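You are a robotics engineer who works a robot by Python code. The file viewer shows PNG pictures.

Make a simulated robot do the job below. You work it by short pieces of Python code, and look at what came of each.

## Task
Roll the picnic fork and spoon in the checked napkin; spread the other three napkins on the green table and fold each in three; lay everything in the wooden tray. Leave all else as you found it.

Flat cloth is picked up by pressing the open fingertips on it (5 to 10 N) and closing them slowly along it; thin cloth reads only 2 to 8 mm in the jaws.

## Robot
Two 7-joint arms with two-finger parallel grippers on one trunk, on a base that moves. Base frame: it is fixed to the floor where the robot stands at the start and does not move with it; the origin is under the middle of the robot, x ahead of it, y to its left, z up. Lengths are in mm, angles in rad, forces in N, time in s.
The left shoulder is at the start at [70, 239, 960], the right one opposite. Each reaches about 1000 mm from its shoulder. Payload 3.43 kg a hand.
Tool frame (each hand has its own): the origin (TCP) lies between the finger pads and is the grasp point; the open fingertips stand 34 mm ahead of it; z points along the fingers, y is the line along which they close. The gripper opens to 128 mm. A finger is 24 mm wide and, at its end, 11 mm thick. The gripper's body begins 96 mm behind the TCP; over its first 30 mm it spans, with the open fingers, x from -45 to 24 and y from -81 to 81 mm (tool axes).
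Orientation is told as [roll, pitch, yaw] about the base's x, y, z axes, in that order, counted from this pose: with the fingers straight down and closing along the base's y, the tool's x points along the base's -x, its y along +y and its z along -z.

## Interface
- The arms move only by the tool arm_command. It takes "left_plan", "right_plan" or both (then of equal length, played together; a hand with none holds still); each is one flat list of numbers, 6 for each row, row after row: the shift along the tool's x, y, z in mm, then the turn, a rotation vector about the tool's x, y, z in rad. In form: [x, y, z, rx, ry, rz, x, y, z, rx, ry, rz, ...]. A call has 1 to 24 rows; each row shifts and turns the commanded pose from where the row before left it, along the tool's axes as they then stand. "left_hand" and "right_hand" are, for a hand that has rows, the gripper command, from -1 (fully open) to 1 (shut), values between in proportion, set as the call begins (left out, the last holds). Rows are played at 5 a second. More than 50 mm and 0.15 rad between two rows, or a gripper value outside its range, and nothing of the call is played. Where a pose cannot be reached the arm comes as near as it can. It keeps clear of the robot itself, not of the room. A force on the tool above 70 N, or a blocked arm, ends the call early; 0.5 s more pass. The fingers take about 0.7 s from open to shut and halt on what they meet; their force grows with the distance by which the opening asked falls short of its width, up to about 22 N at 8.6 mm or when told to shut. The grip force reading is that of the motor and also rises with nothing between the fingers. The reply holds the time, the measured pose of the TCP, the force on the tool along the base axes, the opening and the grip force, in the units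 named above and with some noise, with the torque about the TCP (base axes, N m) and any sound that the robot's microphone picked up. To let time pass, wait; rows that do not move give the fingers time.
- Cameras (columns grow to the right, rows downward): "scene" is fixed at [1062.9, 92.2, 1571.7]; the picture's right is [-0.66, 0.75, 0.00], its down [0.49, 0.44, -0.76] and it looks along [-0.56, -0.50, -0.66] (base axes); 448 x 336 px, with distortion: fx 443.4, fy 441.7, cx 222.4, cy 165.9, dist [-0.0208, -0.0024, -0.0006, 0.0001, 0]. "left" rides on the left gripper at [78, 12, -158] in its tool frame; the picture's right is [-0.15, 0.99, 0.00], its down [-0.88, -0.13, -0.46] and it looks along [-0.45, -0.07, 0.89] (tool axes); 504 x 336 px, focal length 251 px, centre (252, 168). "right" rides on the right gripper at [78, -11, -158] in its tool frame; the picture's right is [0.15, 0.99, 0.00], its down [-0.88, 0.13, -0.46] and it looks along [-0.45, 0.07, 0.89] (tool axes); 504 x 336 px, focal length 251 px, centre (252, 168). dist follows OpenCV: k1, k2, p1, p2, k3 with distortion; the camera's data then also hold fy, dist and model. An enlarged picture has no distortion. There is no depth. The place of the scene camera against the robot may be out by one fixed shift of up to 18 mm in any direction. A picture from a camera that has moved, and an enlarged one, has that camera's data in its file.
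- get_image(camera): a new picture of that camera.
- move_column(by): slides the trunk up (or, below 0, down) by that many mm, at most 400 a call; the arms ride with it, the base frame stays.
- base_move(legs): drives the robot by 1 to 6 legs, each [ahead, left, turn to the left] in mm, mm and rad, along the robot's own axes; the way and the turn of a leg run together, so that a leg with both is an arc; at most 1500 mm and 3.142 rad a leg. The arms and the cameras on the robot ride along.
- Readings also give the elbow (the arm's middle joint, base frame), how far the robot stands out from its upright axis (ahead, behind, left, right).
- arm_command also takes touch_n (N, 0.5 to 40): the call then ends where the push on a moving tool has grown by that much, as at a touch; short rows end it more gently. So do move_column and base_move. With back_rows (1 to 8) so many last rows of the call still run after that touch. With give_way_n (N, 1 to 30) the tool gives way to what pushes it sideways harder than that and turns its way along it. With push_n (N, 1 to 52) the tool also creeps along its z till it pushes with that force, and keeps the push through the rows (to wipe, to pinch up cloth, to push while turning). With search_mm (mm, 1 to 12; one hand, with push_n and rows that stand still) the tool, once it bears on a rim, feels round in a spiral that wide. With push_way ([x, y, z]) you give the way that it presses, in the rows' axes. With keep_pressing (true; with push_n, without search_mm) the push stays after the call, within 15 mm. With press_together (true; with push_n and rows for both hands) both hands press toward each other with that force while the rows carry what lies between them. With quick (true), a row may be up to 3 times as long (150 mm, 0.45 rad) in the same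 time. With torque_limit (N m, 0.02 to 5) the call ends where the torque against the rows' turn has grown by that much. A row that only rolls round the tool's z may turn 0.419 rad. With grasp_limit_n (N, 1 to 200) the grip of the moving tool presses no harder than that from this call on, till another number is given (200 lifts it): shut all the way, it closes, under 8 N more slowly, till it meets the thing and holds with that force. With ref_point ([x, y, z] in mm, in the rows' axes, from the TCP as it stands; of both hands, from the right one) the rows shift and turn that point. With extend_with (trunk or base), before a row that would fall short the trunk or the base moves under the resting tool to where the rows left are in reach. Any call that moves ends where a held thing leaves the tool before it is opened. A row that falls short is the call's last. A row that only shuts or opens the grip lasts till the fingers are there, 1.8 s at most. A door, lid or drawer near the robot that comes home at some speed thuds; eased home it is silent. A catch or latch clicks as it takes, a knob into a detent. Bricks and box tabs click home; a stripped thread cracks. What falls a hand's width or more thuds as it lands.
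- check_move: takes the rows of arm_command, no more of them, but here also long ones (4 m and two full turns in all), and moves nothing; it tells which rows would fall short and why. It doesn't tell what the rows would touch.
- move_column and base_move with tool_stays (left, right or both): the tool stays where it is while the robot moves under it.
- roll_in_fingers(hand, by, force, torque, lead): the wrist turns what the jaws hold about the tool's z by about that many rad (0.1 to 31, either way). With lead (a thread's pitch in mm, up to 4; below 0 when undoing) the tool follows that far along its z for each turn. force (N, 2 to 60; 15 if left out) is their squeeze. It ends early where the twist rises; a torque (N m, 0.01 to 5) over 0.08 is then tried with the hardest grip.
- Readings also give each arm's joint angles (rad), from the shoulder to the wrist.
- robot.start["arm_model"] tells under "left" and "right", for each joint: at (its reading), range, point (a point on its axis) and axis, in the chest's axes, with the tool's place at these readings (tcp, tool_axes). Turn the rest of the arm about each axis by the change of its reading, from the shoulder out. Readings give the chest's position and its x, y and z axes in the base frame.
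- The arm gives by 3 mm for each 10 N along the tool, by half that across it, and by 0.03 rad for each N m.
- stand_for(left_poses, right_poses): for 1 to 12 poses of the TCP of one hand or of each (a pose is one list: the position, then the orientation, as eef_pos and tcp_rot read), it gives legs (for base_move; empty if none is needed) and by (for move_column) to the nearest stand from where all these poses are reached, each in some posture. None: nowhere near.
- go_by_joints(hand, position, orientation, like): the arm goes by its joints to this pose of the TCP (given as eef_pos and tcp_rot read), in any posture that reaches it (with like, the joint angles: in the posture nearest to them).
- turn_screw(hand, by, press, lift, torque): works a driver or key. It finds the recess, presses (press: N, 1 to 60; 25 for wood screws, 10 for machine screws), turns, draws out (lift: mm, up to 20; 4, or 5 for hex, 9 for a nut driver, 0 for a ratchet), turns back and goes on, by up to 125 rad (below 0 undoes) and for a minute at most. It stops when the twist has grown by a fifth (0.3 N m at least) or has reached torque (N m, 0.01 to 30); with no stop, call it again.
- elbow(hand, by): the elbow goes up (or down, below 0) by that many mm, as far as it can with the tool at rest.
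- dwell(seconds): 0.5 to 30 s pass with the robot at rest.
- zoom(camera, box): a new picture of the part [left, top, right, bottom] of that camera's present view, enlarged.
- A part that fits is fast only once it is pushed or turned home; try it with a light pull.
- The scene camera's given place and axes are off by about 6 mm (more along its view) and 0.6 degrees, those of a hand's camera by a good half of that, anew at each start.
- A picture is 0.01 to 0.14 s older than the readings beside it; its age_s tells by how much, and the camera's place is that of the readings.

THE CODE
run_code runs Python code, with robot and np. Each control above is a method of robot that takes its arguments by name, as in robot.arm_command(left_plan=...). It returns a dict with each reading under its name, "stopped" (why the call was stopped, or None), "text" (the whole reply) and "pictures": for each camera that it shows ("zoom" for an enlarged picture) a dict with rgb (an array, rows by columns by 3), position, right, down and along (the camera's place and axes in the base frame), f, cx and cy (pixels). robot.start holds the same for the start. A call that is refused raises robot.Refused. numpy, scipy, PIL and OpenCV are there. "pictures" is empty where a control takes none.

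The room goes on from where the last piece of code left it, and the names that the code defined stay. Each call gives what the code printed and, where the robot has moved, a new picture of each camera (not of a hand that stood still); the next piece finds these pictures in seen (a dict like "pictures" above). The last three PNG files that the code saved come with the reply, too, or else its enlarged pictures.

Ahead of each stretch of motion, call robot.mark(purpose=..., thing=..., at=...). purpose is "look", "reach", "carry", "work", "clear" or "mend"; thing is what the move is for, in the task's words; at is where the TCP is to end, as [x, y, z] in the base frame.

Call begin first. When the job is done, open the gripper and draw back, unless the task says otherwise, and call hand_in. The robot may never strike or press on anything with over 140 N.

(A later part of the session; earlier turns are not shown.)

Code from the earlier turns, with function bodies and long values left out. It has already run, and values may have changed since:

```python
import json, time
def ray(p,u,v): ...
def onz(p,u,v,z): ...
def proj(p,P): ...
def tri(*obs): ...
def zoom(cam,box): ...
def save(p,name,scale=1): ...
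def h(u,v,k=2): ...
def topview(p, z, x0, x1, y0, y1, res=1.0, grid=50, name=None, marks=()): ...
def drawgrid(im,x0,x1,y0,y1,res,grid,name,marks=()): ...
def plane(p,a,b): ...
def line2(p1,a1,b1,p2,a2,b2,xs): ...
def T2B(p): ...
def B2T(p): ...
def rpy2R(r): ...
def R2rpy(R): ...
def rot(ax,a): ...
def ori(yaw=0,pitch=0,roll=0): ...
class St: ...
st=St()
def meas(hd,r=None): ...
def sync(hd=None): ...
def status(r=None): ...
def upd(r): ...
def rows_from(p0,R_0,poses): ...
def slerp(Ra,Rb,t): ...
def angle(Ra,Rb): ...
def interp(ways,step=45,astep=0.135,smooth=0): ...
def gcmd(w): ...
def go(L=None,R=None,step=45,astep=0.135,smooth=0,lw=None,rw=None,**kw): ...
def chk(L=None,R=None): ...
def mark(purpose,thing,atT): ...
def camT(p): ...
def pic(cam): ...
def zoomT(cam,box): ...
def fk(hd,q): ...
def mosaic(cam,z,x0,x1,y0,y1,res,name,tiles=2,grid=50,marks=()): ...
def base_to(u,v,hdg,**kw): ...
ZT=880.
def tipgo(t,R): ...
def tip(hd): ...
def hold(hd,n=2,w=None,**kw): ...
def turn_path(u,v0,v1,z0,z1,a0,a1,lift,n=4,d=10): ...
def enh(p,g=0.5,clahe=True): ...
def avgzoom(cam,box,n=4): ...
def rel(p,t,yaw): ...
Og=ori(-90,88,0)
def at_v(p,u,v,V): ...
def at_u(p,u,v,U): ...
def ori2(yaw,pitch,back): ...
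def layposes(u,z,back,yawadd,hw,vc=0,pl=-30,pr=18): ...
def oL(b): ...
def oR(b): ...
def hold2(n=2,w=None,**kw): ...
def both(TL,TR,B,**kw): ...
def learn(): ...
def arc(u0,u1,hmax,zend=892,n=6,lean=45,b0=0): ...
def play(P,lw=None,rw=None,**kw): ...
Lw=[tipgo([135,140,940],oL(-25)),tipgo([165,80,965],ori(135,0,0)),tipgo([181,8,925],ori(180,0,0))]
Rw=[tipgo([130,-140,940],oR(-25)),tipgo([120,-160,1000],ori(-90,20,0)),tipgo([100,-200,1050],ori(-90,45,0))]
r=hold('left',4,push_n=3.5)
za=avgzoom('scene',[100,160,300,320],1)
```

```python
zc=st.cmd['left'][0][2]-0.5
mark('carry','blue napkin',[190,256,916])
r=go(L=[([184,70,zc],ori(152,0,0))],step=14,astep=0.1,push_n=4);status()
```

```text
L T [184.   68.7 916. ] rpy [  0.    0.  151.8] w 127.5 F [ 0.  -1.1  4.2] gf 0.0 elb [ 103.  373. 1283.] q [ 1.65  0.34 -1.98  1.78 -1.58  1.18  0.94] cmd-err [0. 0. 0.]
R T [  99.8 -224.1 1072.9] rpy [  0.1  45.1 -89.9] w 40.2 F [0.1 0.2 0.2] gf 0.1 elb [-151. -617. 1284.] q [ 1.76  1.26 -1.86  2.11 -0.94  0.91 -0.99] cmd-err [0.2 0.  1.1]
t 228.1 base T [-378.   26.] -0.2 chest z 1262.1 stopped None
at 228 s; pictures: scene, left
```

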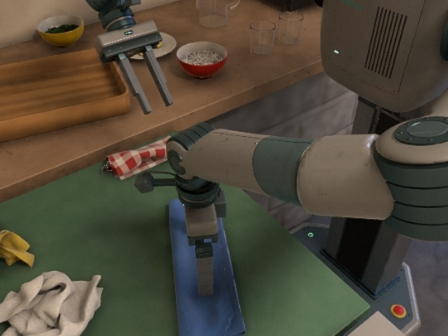

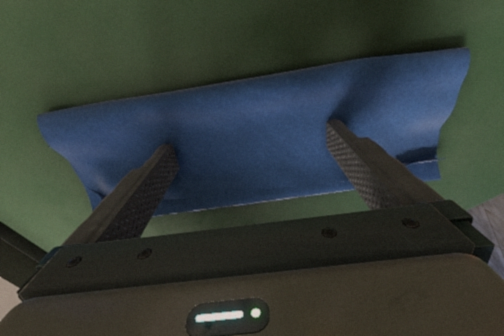

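```python
zc=st.cmd['left'][0][2]
r=go(L=[([196,165,zc],ori(115,0,0)),([205,225,zc],ori(92,0,0)),([205,256,zc],ori(90,0,0))],step=[18,18,12],astep=0.11,push_n=4);status()
mark('reach','white napkin',[370,15,1050])
r=go(L=[([205,256,950],ori(90,0,0)),([270,160,1020],ori(50,-6,0)),([370,15,1050],ori(0,-16,0))],step=[18,40,40],smooth=1);status()
ZW1=avgzoom('left',[140,10,380,190],2);save(enh(ZW1,0.9),'a.png',2)
M=mosaic('left',ZT+15,330,600,-110,130,0.3,None);drawgrid(enh(M,0.9),330,600,-110,130,0.3,25,'b.png')
ZW2=avgzoom('scene',[0,255,120,336],2);save(enh(ZW2,0.9),'c.png',2)
```

```text
L T [204.9 256.5 916. ] rpy [-0.1  0.4 90. ] w 127.5 F [ 0.4 -1.7  4.2] gf 0.1 elb [  31.  521. 1283.] q [ 1.67  0.72 -2.02  1.83 -1.6   1.17 -0.47] cmd-err [0. 0. 0.]
R T [  99.6 -223.7 1073.1] rpy [  0.1  45.1 -89.9] w 40.2 F [0.3 0.3 0.4] gf 0.0 elb [-152. -617. 1284.] q [ 1.76  1.26 -1.86  2.11 -0.94  0.91 -0.99] cmd-err [ 0.4 -0.3  0.9]
t 231.2 base T [-378.   26.] -0.2 chest z 1262.1 stopped None
L T [ 370.6   16.5 1045.2] rpy [  0.4 -15.7  -0. ] w 127.5 F [ 1.1 -0.7 -2.1] gf 0.1 elb [ 114.  294. 1327.] q [ 1.74  0.15 -1.84  1.26 -1.59  1.27 -2.01] cmd-err [-0.6 -1.5  4.8]
R T [ 100.1 -223.8 1073.2] rpy [  0.1  45.1 -89.9] w 40.2 F [ 0.5  0.1 -0.2] gf 0.1 elb [-152. -617. 1284.] q [ 1.76  1.26 -1.86  2.12 -0.94  0.91 -0.99] cmd-err [-0.1 -0.2  0.8]
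t 235.5 base T [-378.   26.] -0.2 chest z 1262.5 stopped None
at 236 s; pictures: scene, left, a.png, b.png, c.png
```

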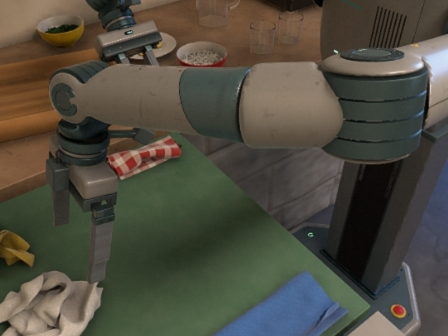

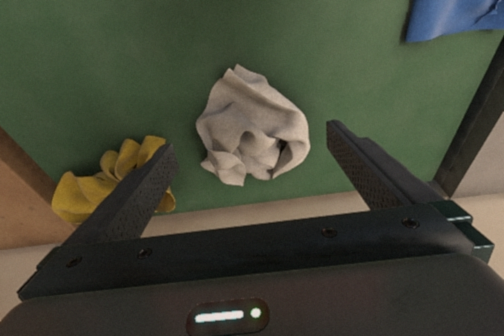

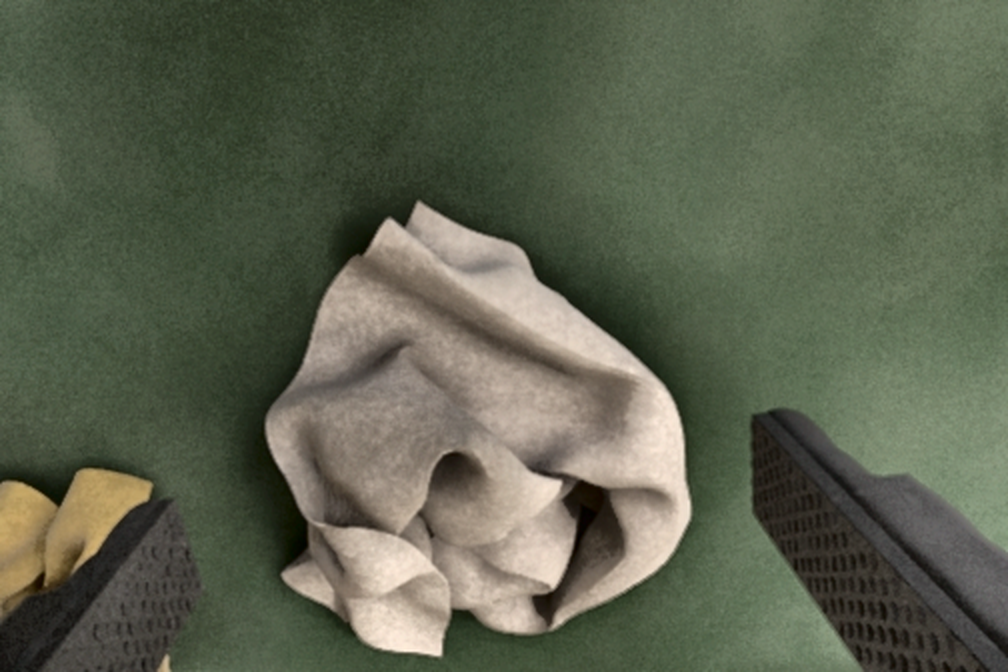

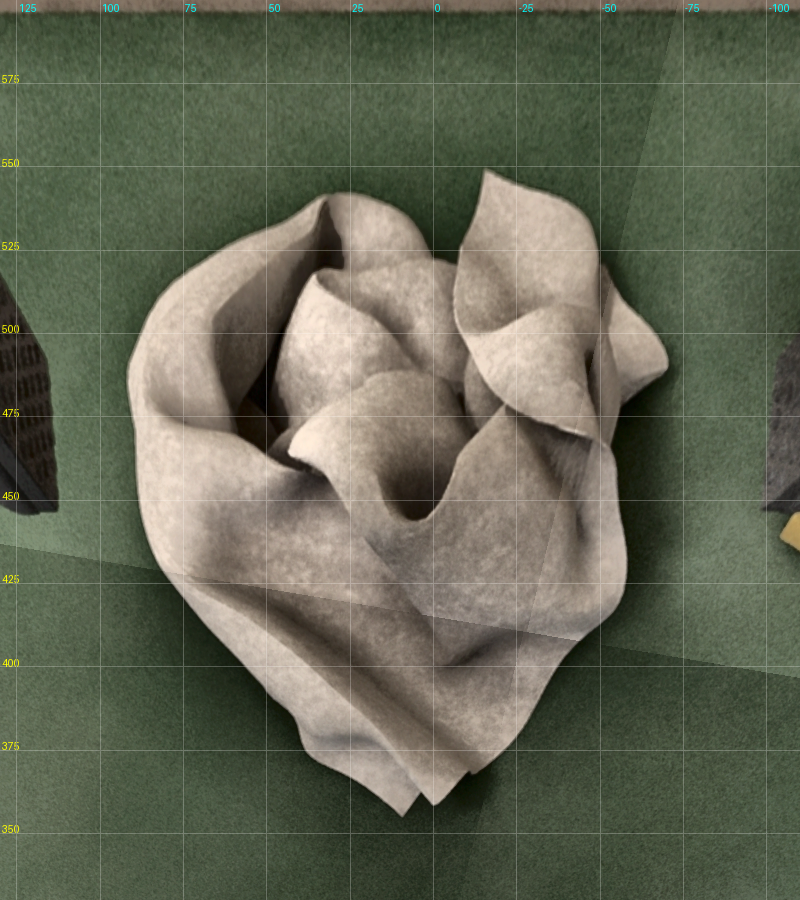

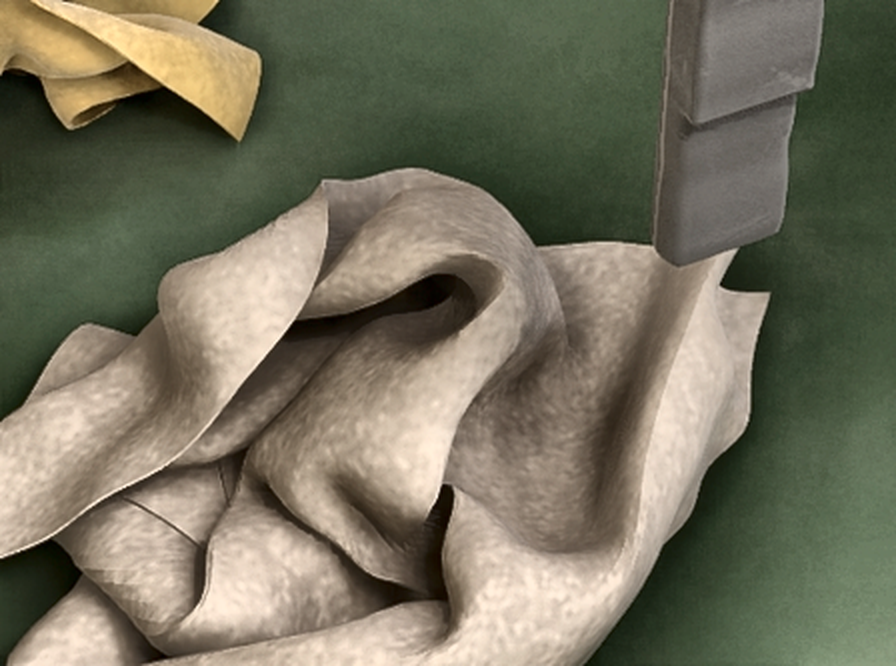

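```python
print('near',tri((ZW1,*h(419,201)),(ZW2,*h(770,293))))
zb_w=ZW1
mark('reach','white napkin',[368,14,960])
r=go(L=[tipgo([372,15,975],ori(55,-5,0)),tipgo([368,14,930],ori(100,0,0))],lw=36,step=30,astep=0.145,smooth=1);status()
ZW3=avgzoom('left',[140,40,320,170],2);save(enh(ZW3,0.9),'a.png',2)
M=mosaic('left',ZT+3,335,440,-40,80,0.15,None,tiles=1);drawgrid(enh(M,0.9),335,440,-40,80,0.15,10,'b.png')
```

```text
near (array([360.84874784,   9.23504123, 875.25581866]), [1.521104349216824, 1.5211043492168999])
L T [368.2  16.  958.8] rpy [  0.   -0.4 100.4] w 36.1 F [ 0.7 -0.1 -0.6] gf 0.1 elb [ 119.  242. 1262.] q [ 1.6   0.03 -1.86  0.89 -1.37  1.36 -0.55] cmd-err [-0.2 -2.   5.2]
R T [ 100.2 -223.9 1073.1] rpy [  0.1  45.1 -89.9] w 40.2 F [ 1.   0.2 -0.3] gf 0.1 elb [-152. -617. 1283.] q [ 1.77  1.26 -1.86  2.12 -0.94  0.91 -0.98] cmd-err [-0.2 -0.2  0.9]
t 238.6 base T [-378.   26.] -0.2 chest z 1261.1 stopped None
at 239 s; pictures: scene, left, a.png, b.png
```

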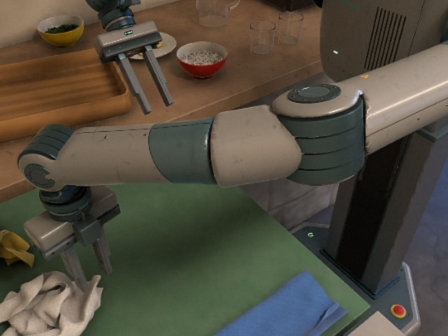

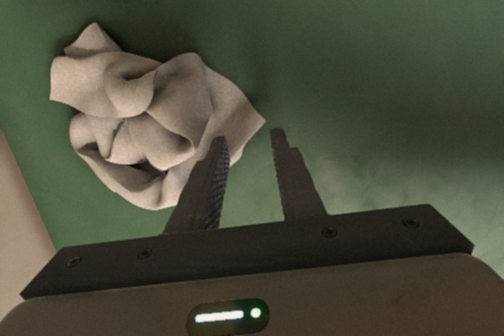

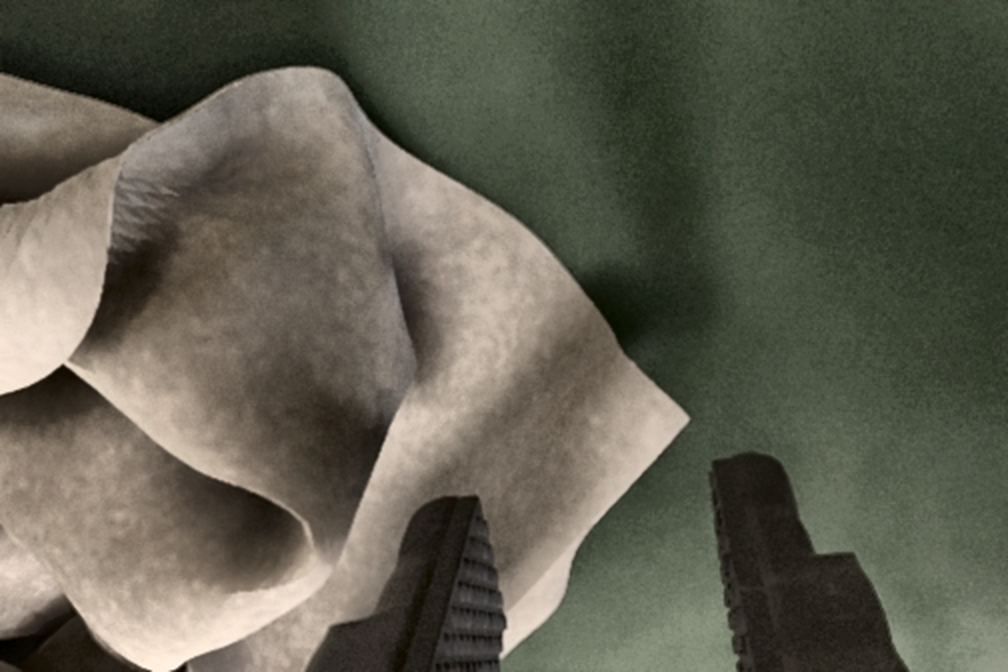

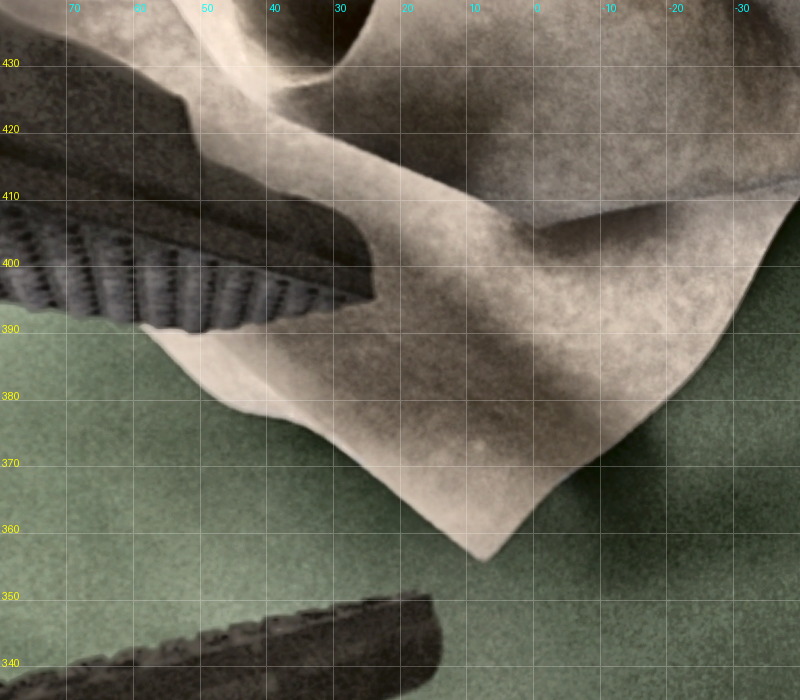

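```python
print('crest',tri((ZW1,*h(388,218)),(ZW3,*h(690,419))))
print('flap',onz(ZW1,*h(419,201),881),onz(ZW1,*h(520,246),883))
Ow=ori(50,0,0);off=np.array([0,-2,4.])
mark('work','white napkin',[378,11,916])
r=go(L=[tipgo(np.array([377,13,915])+off,Ow),tipgo(np.array([377,13,886])+off,Ow)],lw=22,step=[20,9],astep=0.145)
r=hold('left',4,push_n=4);status()
z=avgzoom('left',[170,60,340,190],1);save(enh(z,0.9),'a.png',2)
```

```text
crest (array([356.38473255,   0.90450596, 902.71373643]), [0.8953149903775947, 0.8953149903776183])
flap [360.11805927   8.68596254 881.        ] [378.32618071  38.14991671 883.        ]
L T [377.8  13.2 915.7] rpy [ 0.4 -0.5 50.5] w 22.0 F [ 0.4 -0.2  4.8] gf 0.1 elb [ 116.  220. 1226.] q [ 1.51 -0.02 -1.83  0.76 -1.43  1.35 -1.48] cmd-err [0. 0. 0.]
R T [  99.5 -223.9 1073.5] rpy [  0.2  45.1 -89.9] w 40.2 F [ 0.8  0.3 -0.3] gf 0.0 elb [-152. -617. 1284.] q [ 1.77  1.26 -1.86  2.12 -0.94  0.91 -0.98] cmd-err [ 0.5 -0.1  0.5]
t 242.3 base T [-378.   26.] -0.2 chest z 1261.3 stopped None
at 242 s; pictures: scene, left, a.png
```

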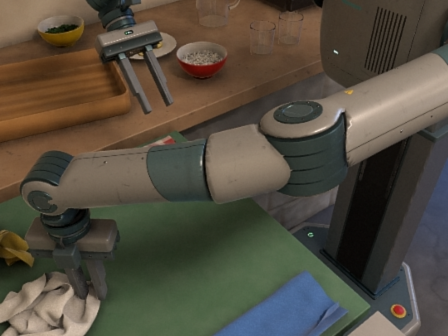

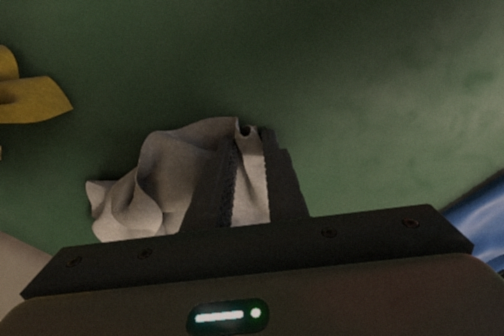

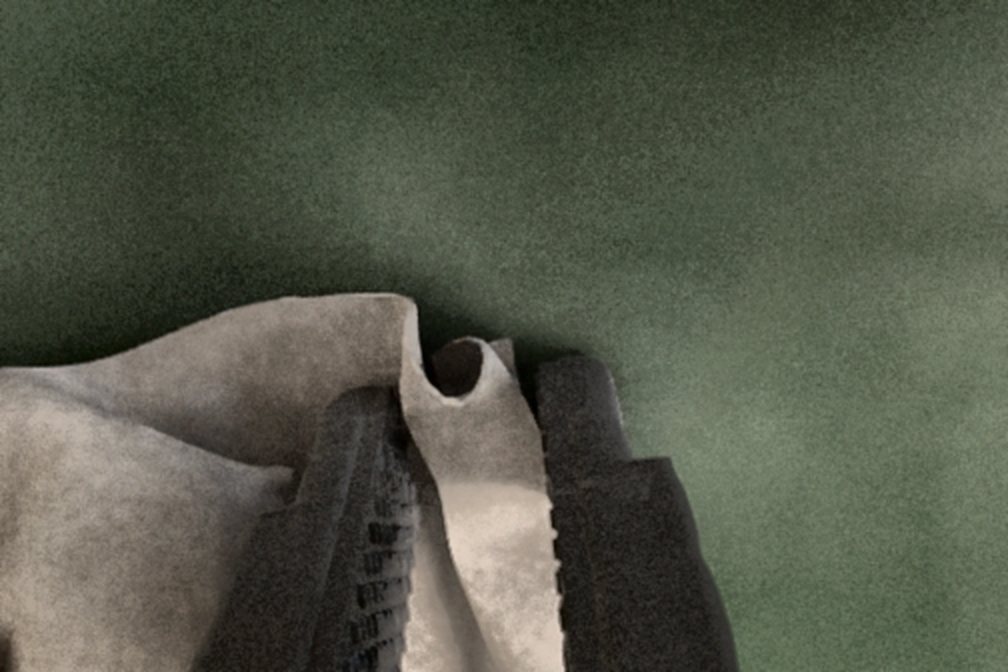

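```python
r=hold('left',2,w=38,push_n=5)
r=hold('left',2,w=56,push_n=5);status()
z=avgzoom('left',[170,60,340,190],1);save(enh(z,0.9),'a.png',2)
```

```text
L T [377.9  13.4 915.5] rpy [ 0.3 -0.2 50.2] w 55.6 F [-0.1  0.8  4.4] gf 0.1 elb [ 116.  220. 1225.] q [ 1.5  -0.02 -1.83  0.76 -1.43  1.35 -1.49] cmd-err [0. 0. 0.]
R T [  99.5 -223.7 1073.5] rpy [  0.2  45.1 -89.9] w 40.2 F [ 0.8  0.2 -0.2] gf 0.1 elb [-151. -617. 1283.] q [ 1.77  1.26 -1.86  2.12 -0.94  0.91 -0.99] cmd-err [ 0.5 -0.3  0.5]
t 243.9 base T [-378.   26.] -0.2 chest z 1261.2 stopped None
at 244 s; pictures: scene, left, a.png
```

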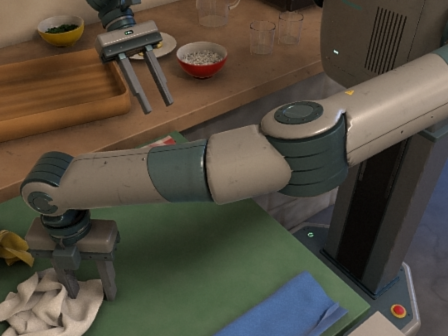

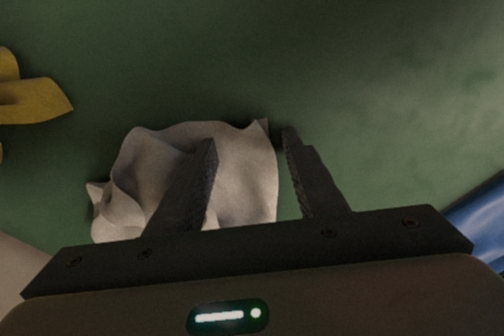

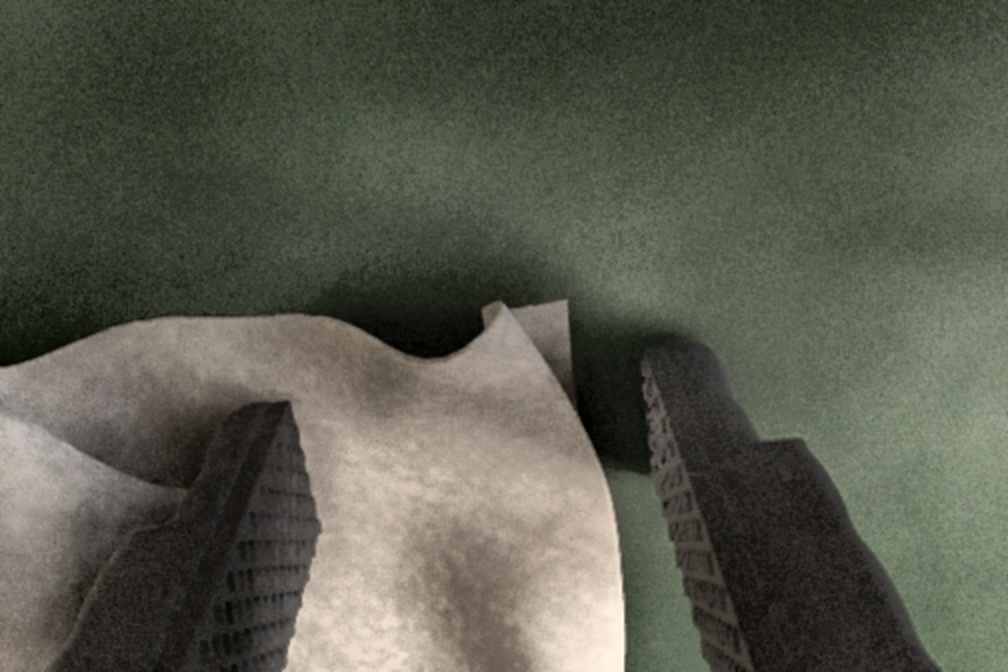

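```python
A=onz(z,*h(568,300),882);print(A)
dg=np.array([np.cos(np.radians(10)),np.sin(np.radians(10))]);c=A[:2]+7*dg
Ow2=ori(100,0,-1)
mark('reach','white napkin',[c[0],c[1],915])
r=go(L=[tipgo([378,13,918],Ow)],step=15)
r=go(L=[tipgo([*c,920],Ow2)],lw=38,step=15,astep=0.145)
r=go(L=[tipgo([c[0],c[1]-1,886],Ow2)],step=9)
r=hold('left',4,push_n=6);status()
z=avgzoom('left',[170,60,340,190],1);save(enh(z,0.9),'a.png',2)
```

```text
[352.87220222   6.97450012 882.        ]
L T [358.7   7.  915.1] rpy [-1.2 -0.3 99.9] w 37.8 F [-0.1 -0.3  6.9] gf 0.0 elb [ 118.  239. 1235.] q [ 1.53  0.02 -1.86  0.92 -1.44  1.3  -0.51] cmd-err [0. 0. 0.]
R T [  99.6 -223.9 1073.3] rpy [  0.2  45.1 -89.9] w 40.2 F [-0.1  0.1 -0.1] gf 0.1 elb [-151. -617. 1283.] q [ 1.77  1.26 -1.86  2.11 -0.94  0.91 -0.99] cmd-err [ 0.4 -0.1  0.7]
t 249.3 base T [-378.   25.] -0.2 chest z 1261.3 stopped None
at 249 s; pictures: scene, left, a.png
```

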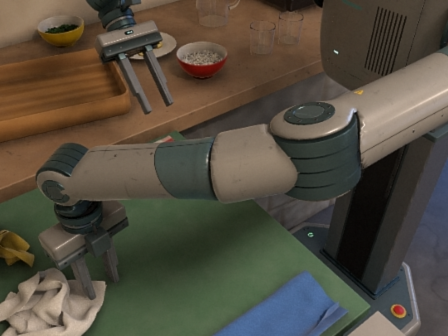

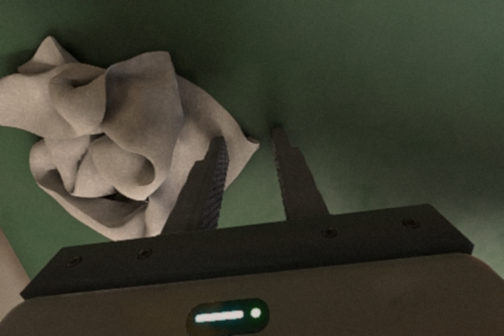

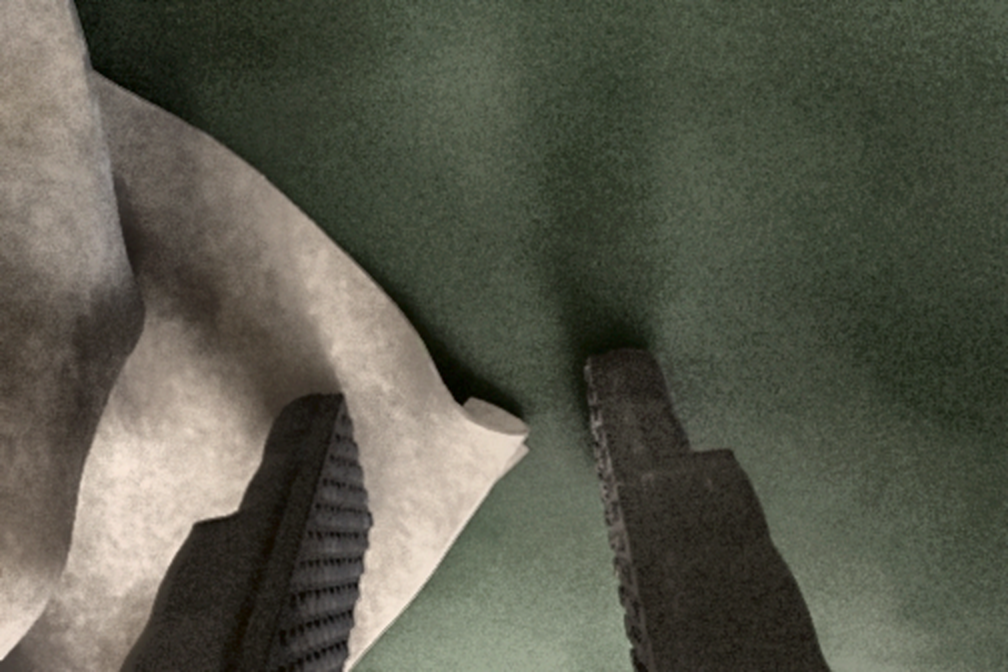

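```python
r=hold('left',7,w=0,push_n=6,grasp_limit_n=12);status()
mark('work','white napkin',[100,110,1409])
Lw=[tipgo([365,8,960],ori(100,0,0)),tipgo([340,30,1150],ori(100,0,0)),tipgo([230,80,1340],ori(100,5,0)),tipgo([100,110,1375],ori(100,10,0))]
Rw=[tipgo([100,-200,1052],ori(-90,48,0)),tipgo([98,-185,1065],ori(-90,60,0)),tipgo([95,-150,1080],ori(-90,75,0)),tipgo([90,-110,1090],ori(-90,85,0))]
r=go(L=Lw,R=Rw,step=[25,45,40,30],smooth=1);status()
time.sleep(2.5)
za=avgzoom('scene',[190,60,350,240],2);save(enh(za,0.9),'a.png',2)
zb=avgzoom('right',[150,0,360,190],2);save(enh(zb,0.7),'b.png',2)
```

```text
L T [359.4   7.4 915.3] rpy [-1.1 -0.2 99.9] w 2.5 F [1.1 1.2 6.2] gf 11.0 elb [ 118.  239. 1235.] q [ 1.53  0.02 -1.86  0.92 -1.44  1.31 -0.51] cmd-err [0. 0. 0.]
R T [  99.8 -223.7 1073.4] rpy [  0.1  45.1 -89.9] w 40.2 F [0.2 0.1 0.1] gf 0.0 elb [-151. -617. 1283.] q [ 1.77  1.26 -1.86  2.11 -0.94  0.91 -0.99] cmd-err [ 0.2 -0.4  0.6]
t 252.5 base T [-378.   26.] -0.2 chest z 1261.2 stopped None
L T [  98.8  116.2 1405.3] rpy [  0.1  10.1 100.2] w 2.5 F [ 1.2 -0.7 -0.8] gf 10.9 elb [ -14.  453. 1507.] q [ 2.25  0.54 -1.46  1.7  -0.88  1.74 -0.07] cmd-err [ 0.2 -0.4  3.2]
R T [  90.2 -143.6 1092.4] rpy [ -1.1  85.  -90.9] w 40.2 F [ 1.2  0.4 -0.3] gf 0.1 elb [-141. -610. 1207.] q [ 1.27  1.22 -1.63  2.08 -0.1   0.69 -1.86] cmd-err [-0.2 -0.3  0.6]
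t 257.1 base T [-378.   25.] -0.2 chest z 1261.1 stopped None
at 261 s; pictures: scene, right, left, a.png, b.png
```

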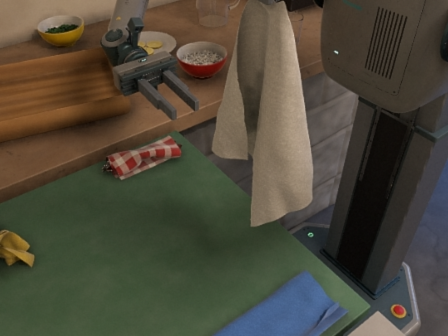

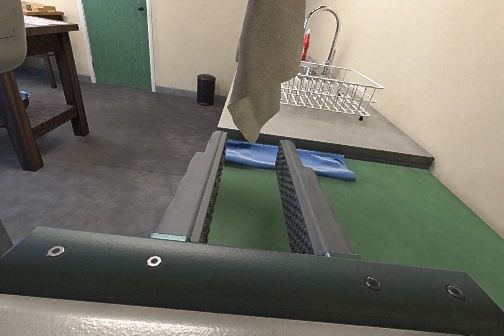

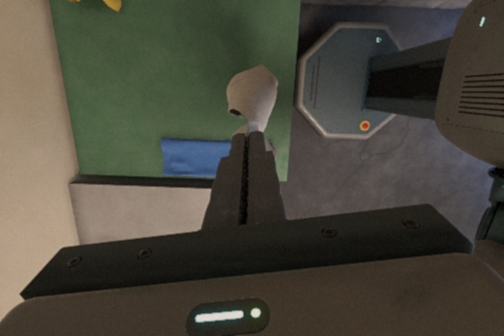

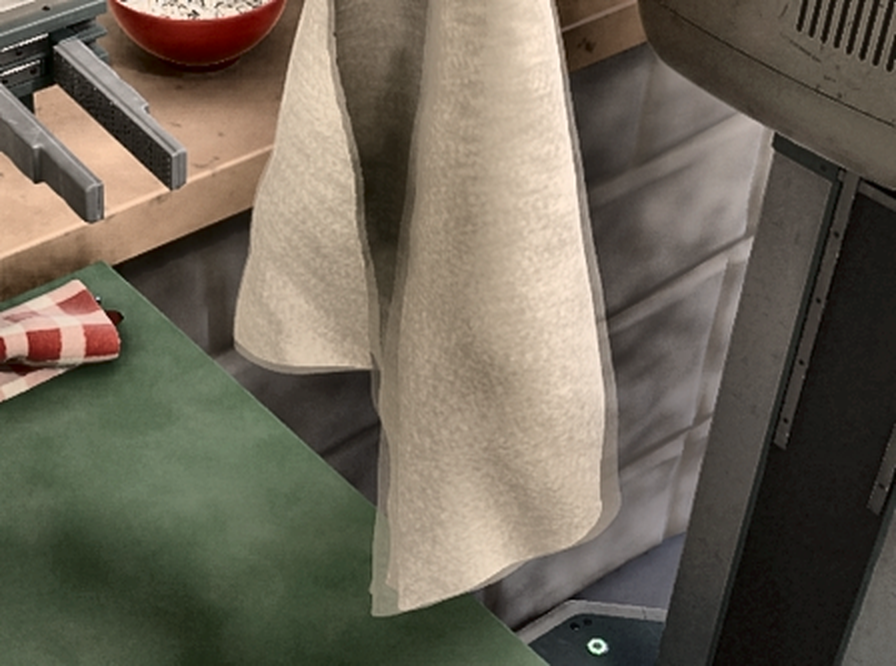

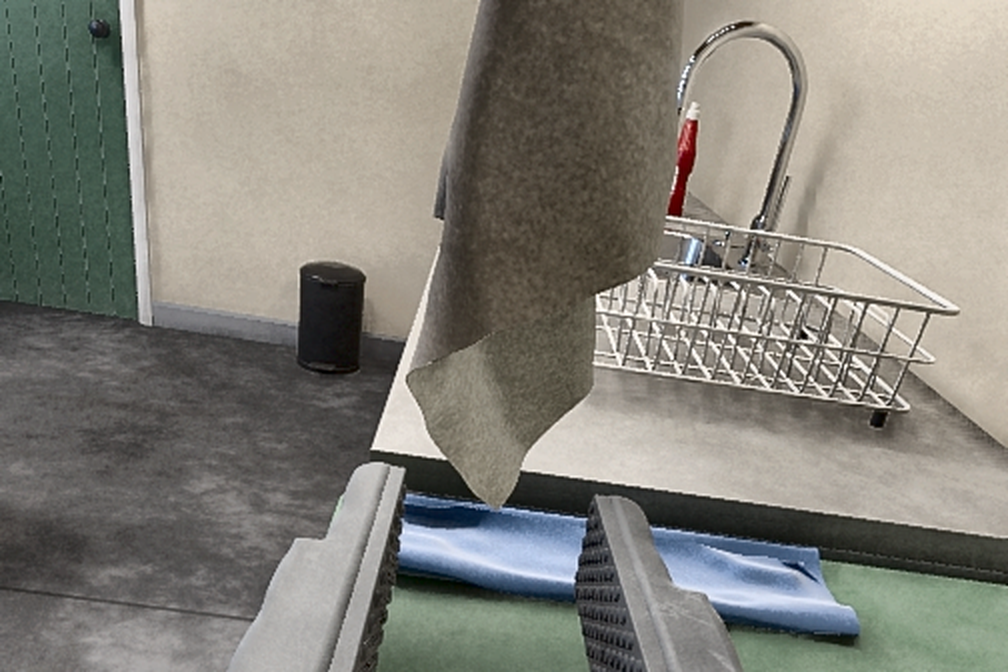

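```python
r=upd(robot.dwell(seconds=2))
za=avgzoom('scene',[190,60,350,240],1);save(enh(za,0.9),'a.png',2)
zb=avgzoom('right',[170,0,340,160],1);save(enh(zb,0.7),'b.png',2)
zl=avgzoom('left',[200,50,320,170],1);save(enh(zl,0.8),'c.png',2)
```

```text
at 264 s; pictures: scene, a.png, b.png, c.png
```

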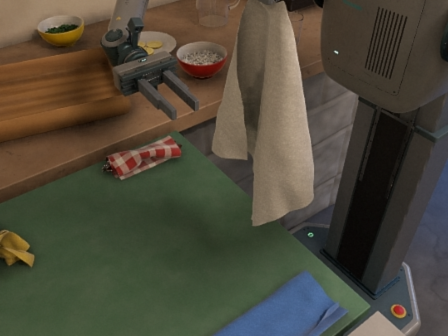

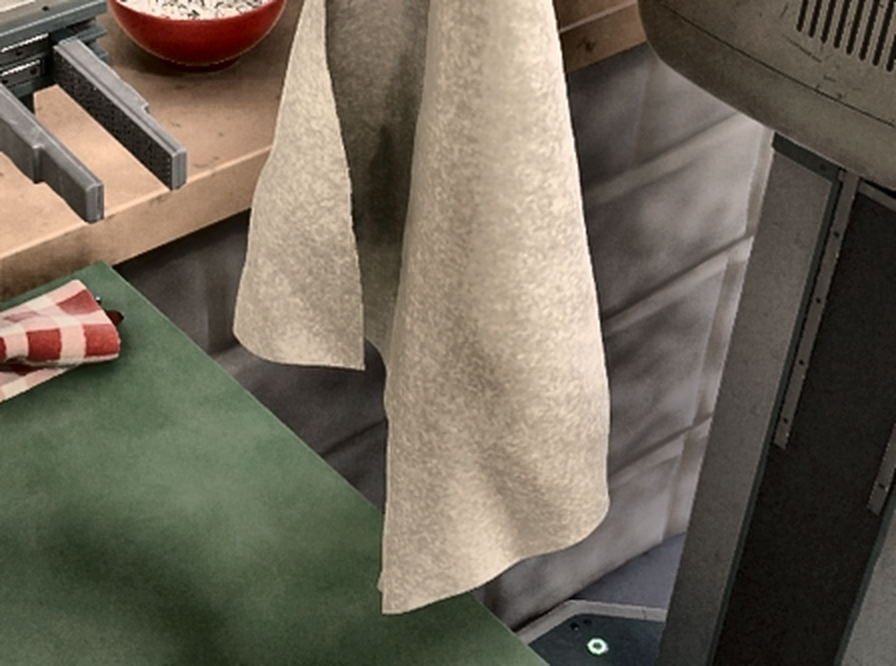

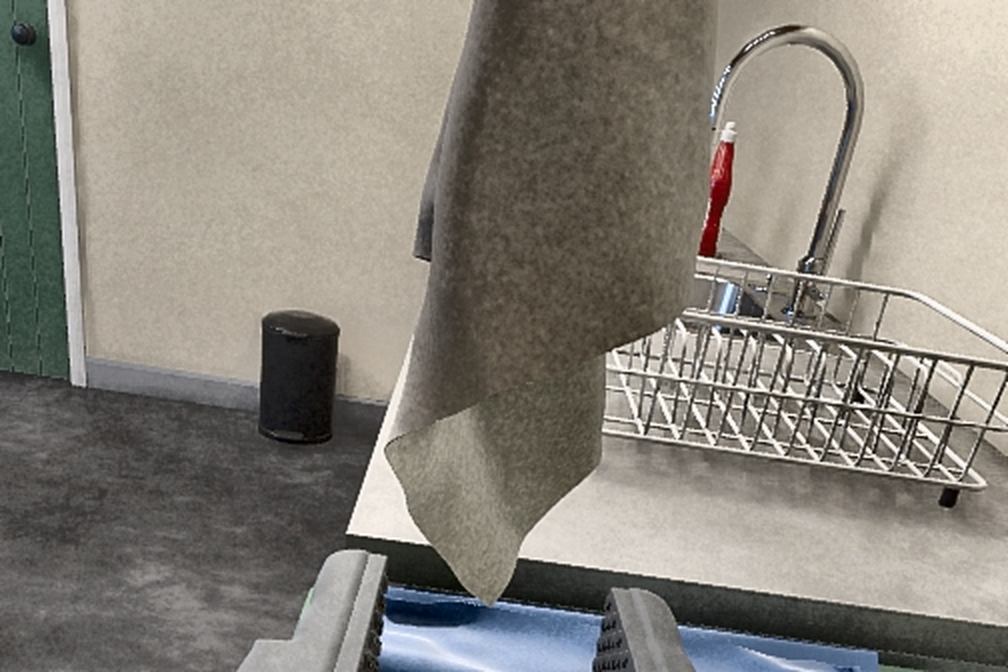

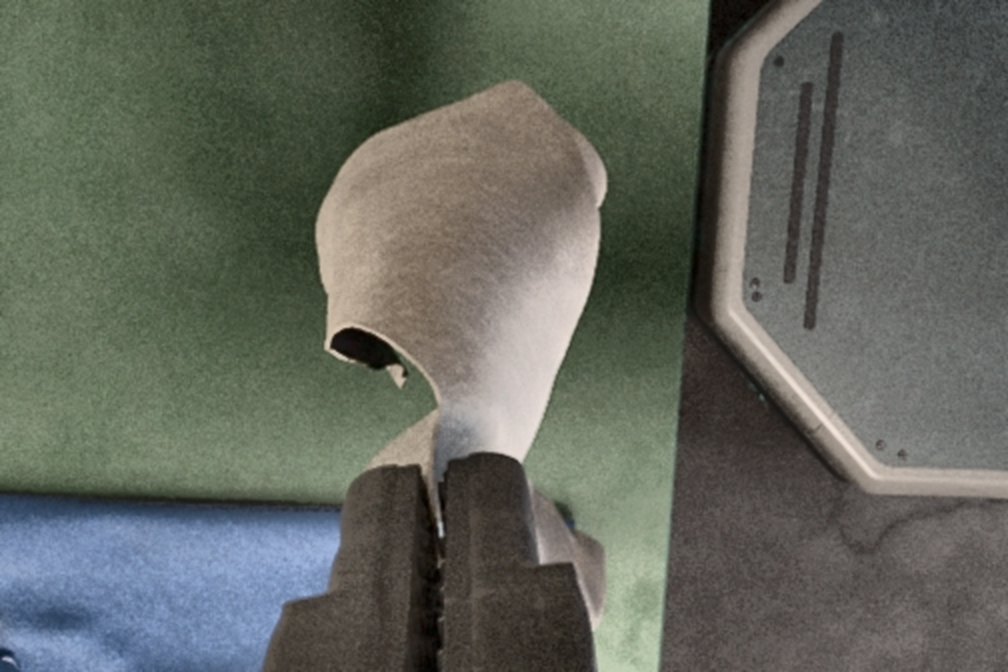

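```python
print('tip',tip('left'))
B,res=tri((za,*h(364,370)),(zl,*h(402,387)));print('B',B,res,proj(zb,B)*2)
print('Bfold',tri((za,*h(233,330)),(zb,*h(640,340))),tri((za,*h(233,330)),(zl,*h(345,160))))
print('mid',tri((za,*h(275,362)),(zb,*h(690,312))),tri((za,*h(275,362)),(zl,*h(317,240))))
print('D',tri((zb,*h(414,258)),(zl,*h(603,545))))
print('C',tri((zb,*h(490,605)),(za,*h(385,613))),'fold2',tri((zb,*h(598,468)),(za,*h(385,613))))
for q in [(402,387),(330,350),(317,240),(345,160),(440,405),(370,465)]: print(q,onz(zl,*h(*q),B[2]).round())
```

```text
tip [  99.67471474  110.27392428 1372.01346172]
B [ 122.3098566   116.04305386 1134.91127256] [1.6052620784655214, 1.6052620784654366] [[608.94831892 226.11407118]]
Bfold (array([ 131.97672864,   40.3093333 , 1113.05589717]), [2.0280888868840217, 2.0280888868839027]) (array([ 142.05436869,   49.68911481, 1122.71487208]), [1.294812460282646, 1.2948124602826485])
mid (array([ 144.62618422,   77.73062654, 1120.23269805]), [6.153388967794319, 6.15338896779435]) (array([ 145.90899133,   76.84245867, 1125.36976786]), [6.867080068931359, 6.867080068931375])
D (array([  53.44677679,  168.90320049, 1105.29984357]), [2.26915839272581, 2.2691583927257923])
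C (array([103.01046083, 121.72242695, 976.55461989]), [1.2799179575131499, 1.2799179575131776]) fold2 (array([ 140.00130158,  159.0660304 , 1033.43845259]), [1.6733408151137052, 1.6733408151136822])
(402, 387) [ 124.  115. 1135.]
(330, 350) [ 146.  105. 1135.]
(317, 240) [ 150.   72. 1135.]
(345, 160) [ 142.   49. 1135.]
(440, 405) [ 112.  120. 1135.]
(370, 465) [ 133.  140. 1135.]
at 264 s; pictures: none, as the robot has not moved
```

```python
s1=(tip('left'),100.2);zb1,zl1,za1=zb,zl,za
Lw=[tipgo([150,110,1375],ori(170,10,0))]
Rw=[tipgo([79,-10,1120],Og)]
mark('reach','white napkin',Rw[-1][0])
r=go(L=Lw,R=Rw,astep=0.1,rw=40,grasp_limit_n=200);status()
r=upd(robot.dwell(seconds=2.5))
za=avgzoom('scene',[180,60,340,240],1);save(enh(za,0.9),'a.png',2)
zb=avgzoom('right',[170,20,340,180],1);save(enh(zb,0.7),'b.png',2)
Dp=tip('left')+rot('z',70)@(np.array([53.4,168.9,1105.3])-s1[0]);print(Dp,proj(zb,Dp)*2,proj(za,Dp)*2)
```

```text
L T [ 144.4  111.6 1405.3] rpy [  0.1   9.8 170. ] w 2.3 F [ 0.5 -0.9 -1. ] gf 22.2 elb [ -48.  415. 1565.] q [ 2.44  0.44 -1.76  1.64 -0.92  1.63  0.99] cmd-err [-0.2 -0.6  3.2]
R T [  80.   -43.4 1120.3] rpy [ -4.3  88.2 -94. ] w 40.2 F [0.8 0.2 0. ] gf 0.0 elb [ -80. -573. 1188.] q [ 1.26  1.05 -1.6   2.2  -0.05  0.41 -1.86] cmd-err [-1.  -0.6  0.9]
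t 266.9 base T [-378.   26.] -0.2 chest z 1261.7 stopped None
[  78.65984207   87.07490273 1105.28242516] [[483.42565509 437.89154246]] [[429.78902282 349.36222105]]
at 270 s; pictures: scene, right, left, a.png, b.png
```

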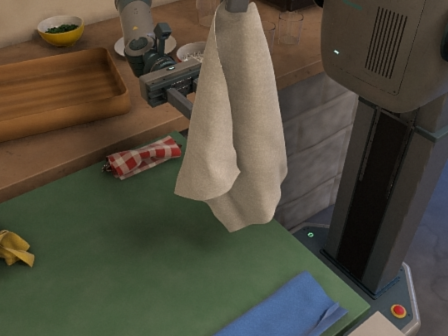

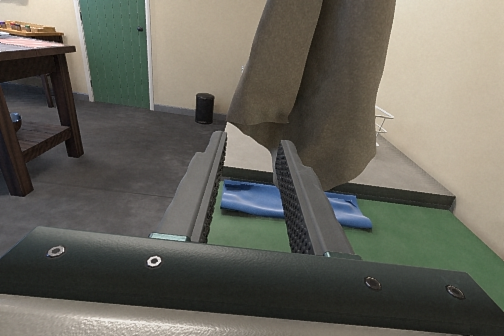

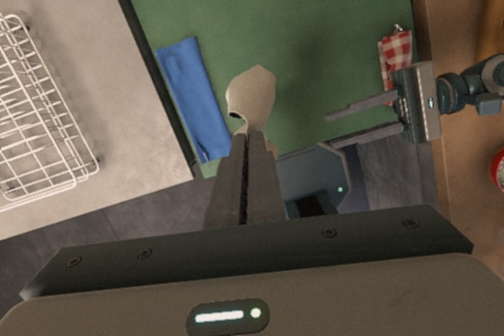

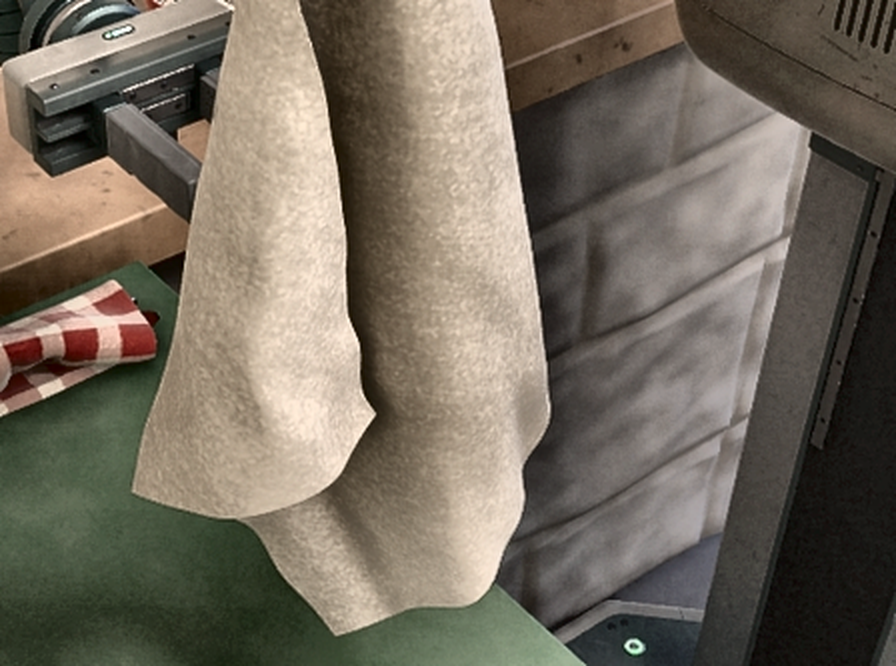

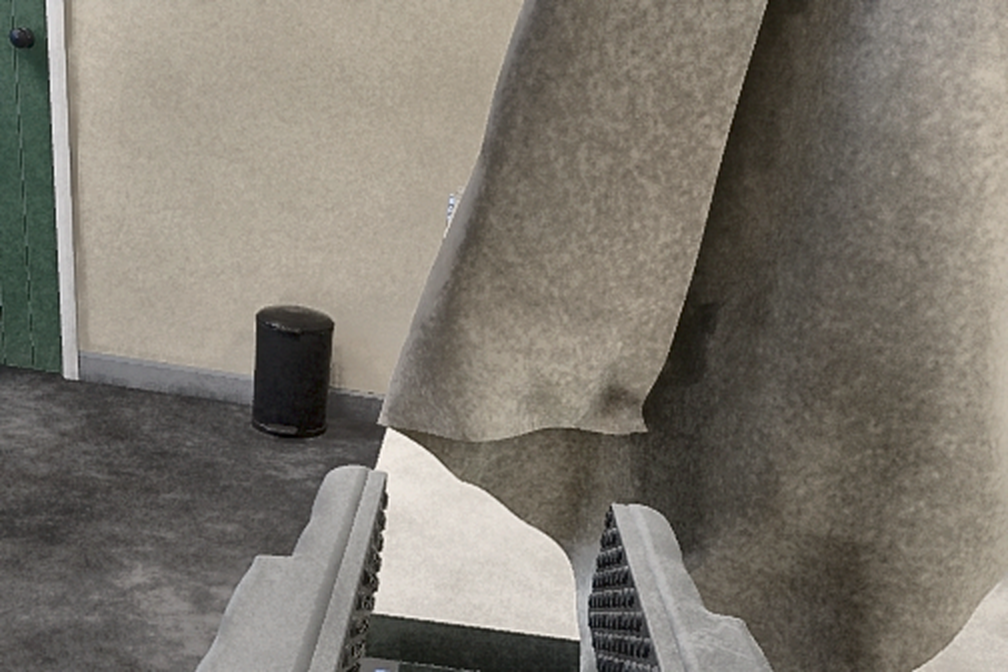

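```python
s2=(tip('left'),170.0);zb2,za2=zb,za
Lw=[tipgo([140,92,1375],ori(128,10,0))]
mark('reach','white napkin',st.cmd['right'][0])
r=go(L=Lw,astep=0.07);status()
r=upd(robot.dwell(seconds=2.5))
za=avgzoom('scene',[180,60,340,240],1);save(enh(za,0.9),'a.png',2)
zb=avgzoom('right',[170,20,340,180],1);save(enh(zb,0.7),'b.png',2)
```

```text
L T [ 135.9   97.3 1405.3] rpy [ -0.1  10.1 127.9] w 2.3 F [ 0.7 -0.4 -1.1] gf 22.3 elb [ -19.  427. 1530.] q [ 2.31  0.47 -1.58  1.63 -0.94  1.67  0.34] cmd-err [ 0.5 -0.7  3.2]
R T [  79.5  -43.5 1120.5] rpy [ -3.3  88.2 -93. ] w 40.2 F [0.9 0.2 0.2] gf 0.2 elb [ -80. -573. 1188.] q [ 1.26  1.05 -1.6   2.2  -0.05  0.41 -1.86] cmd-err [-0.5 -0.5  0.7]
t 273.3 base T [-378.   26.] -0.2 chest z 1260.9 stopped None
at 276 s; pictures: scene, left, a.png, b.png
```

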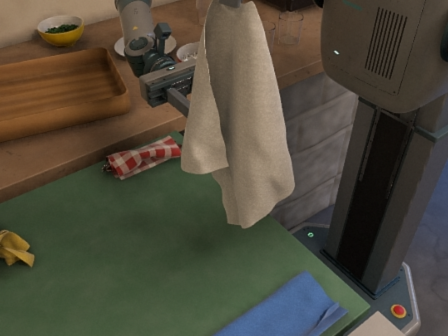

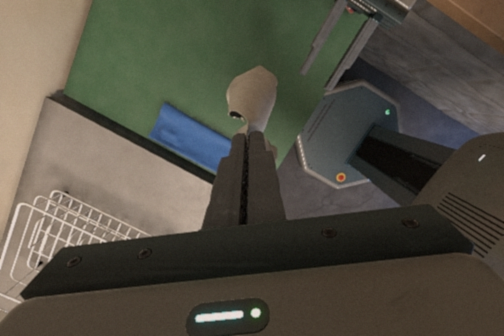

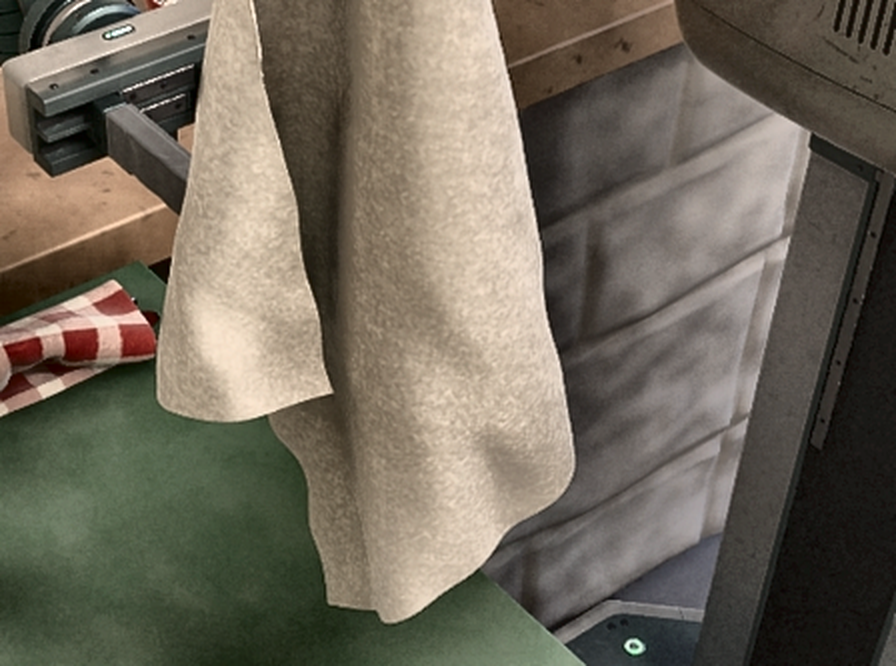

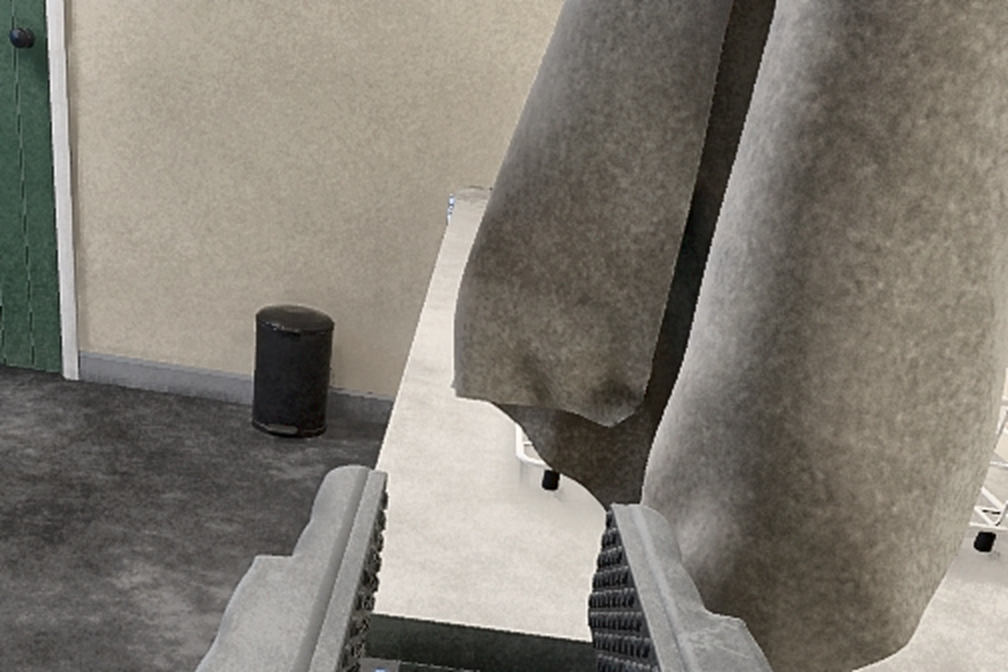

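```python
zb_2=rel(zb2,*s2);za_2=rel(za2,*s2);za_1=rel(za1,*s1);zb_1=rel(zb1,*s1);zl_1=rel(zl1,*s1)
print('tip',tip('left'))
print('D',tri((zb_2,*h(647,432)),(zb,*h(610,427))),tri((zb_2,*h(647,432)),(zb,*h(640,405))))
print('bulge',tri((zb_2,*h(480,440)),(zb,*h(455,393))))
print('edge',tri((zb_2,*h(668,350)),(zb,*h(655,345))),tri((zb_2,*h(700,240)),(zb,*h(682,245))))
print('B',tri((za_1,*h(364,370)),(za,*h(333,393)),(za_2,*h(376,415))))
print('Bfold',tri((za,*h(158,405)),(za_2,*h(133,492))))
for V in (30,50,70): print(at_v(zb,*h(690,370),V))
```

```text
tip [ 139.69852163   92.78689846 1371.72530104]
D (array([ 115.20758726,  100.57550023, 1109.57210801]), [0.03265025339074333, 0.03265025339069941]) (array([ 123.02622741,  106.97207195, 1111.04412604]), [4.344589796700068, 4.3445897967000455])
bulge (array([  68.71215147,  121.62201418, 1105.98668543]), [0.6436415535585752, 0.6436415535587843])
edge (array([ 124.01074939,  106.44986194, 1132.6512363 ]), [0.9577779718972048, 0.9577779718973097]) (array([ 125.20702447,  104.77452879, 1162.37740688]), [0.5489251351298243, 0.5489251351301341])
B (array([ 155.15192967,  112.73300993, 1137.22907346]), [1.2616852995660726, 1.8071305727368203, 0.7339437150703028])
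Bfold (array([ 177.17295126,   15.72368899, 1083.84063541]), [8.692984477080708, 8.692984477080694])
[ 119.2   30.  1146.8]
[ 123.5   50.  1141.9]
[ 127.9   70.  1137. ]
at 276 s; pictures: none, as the robot has not moved
```

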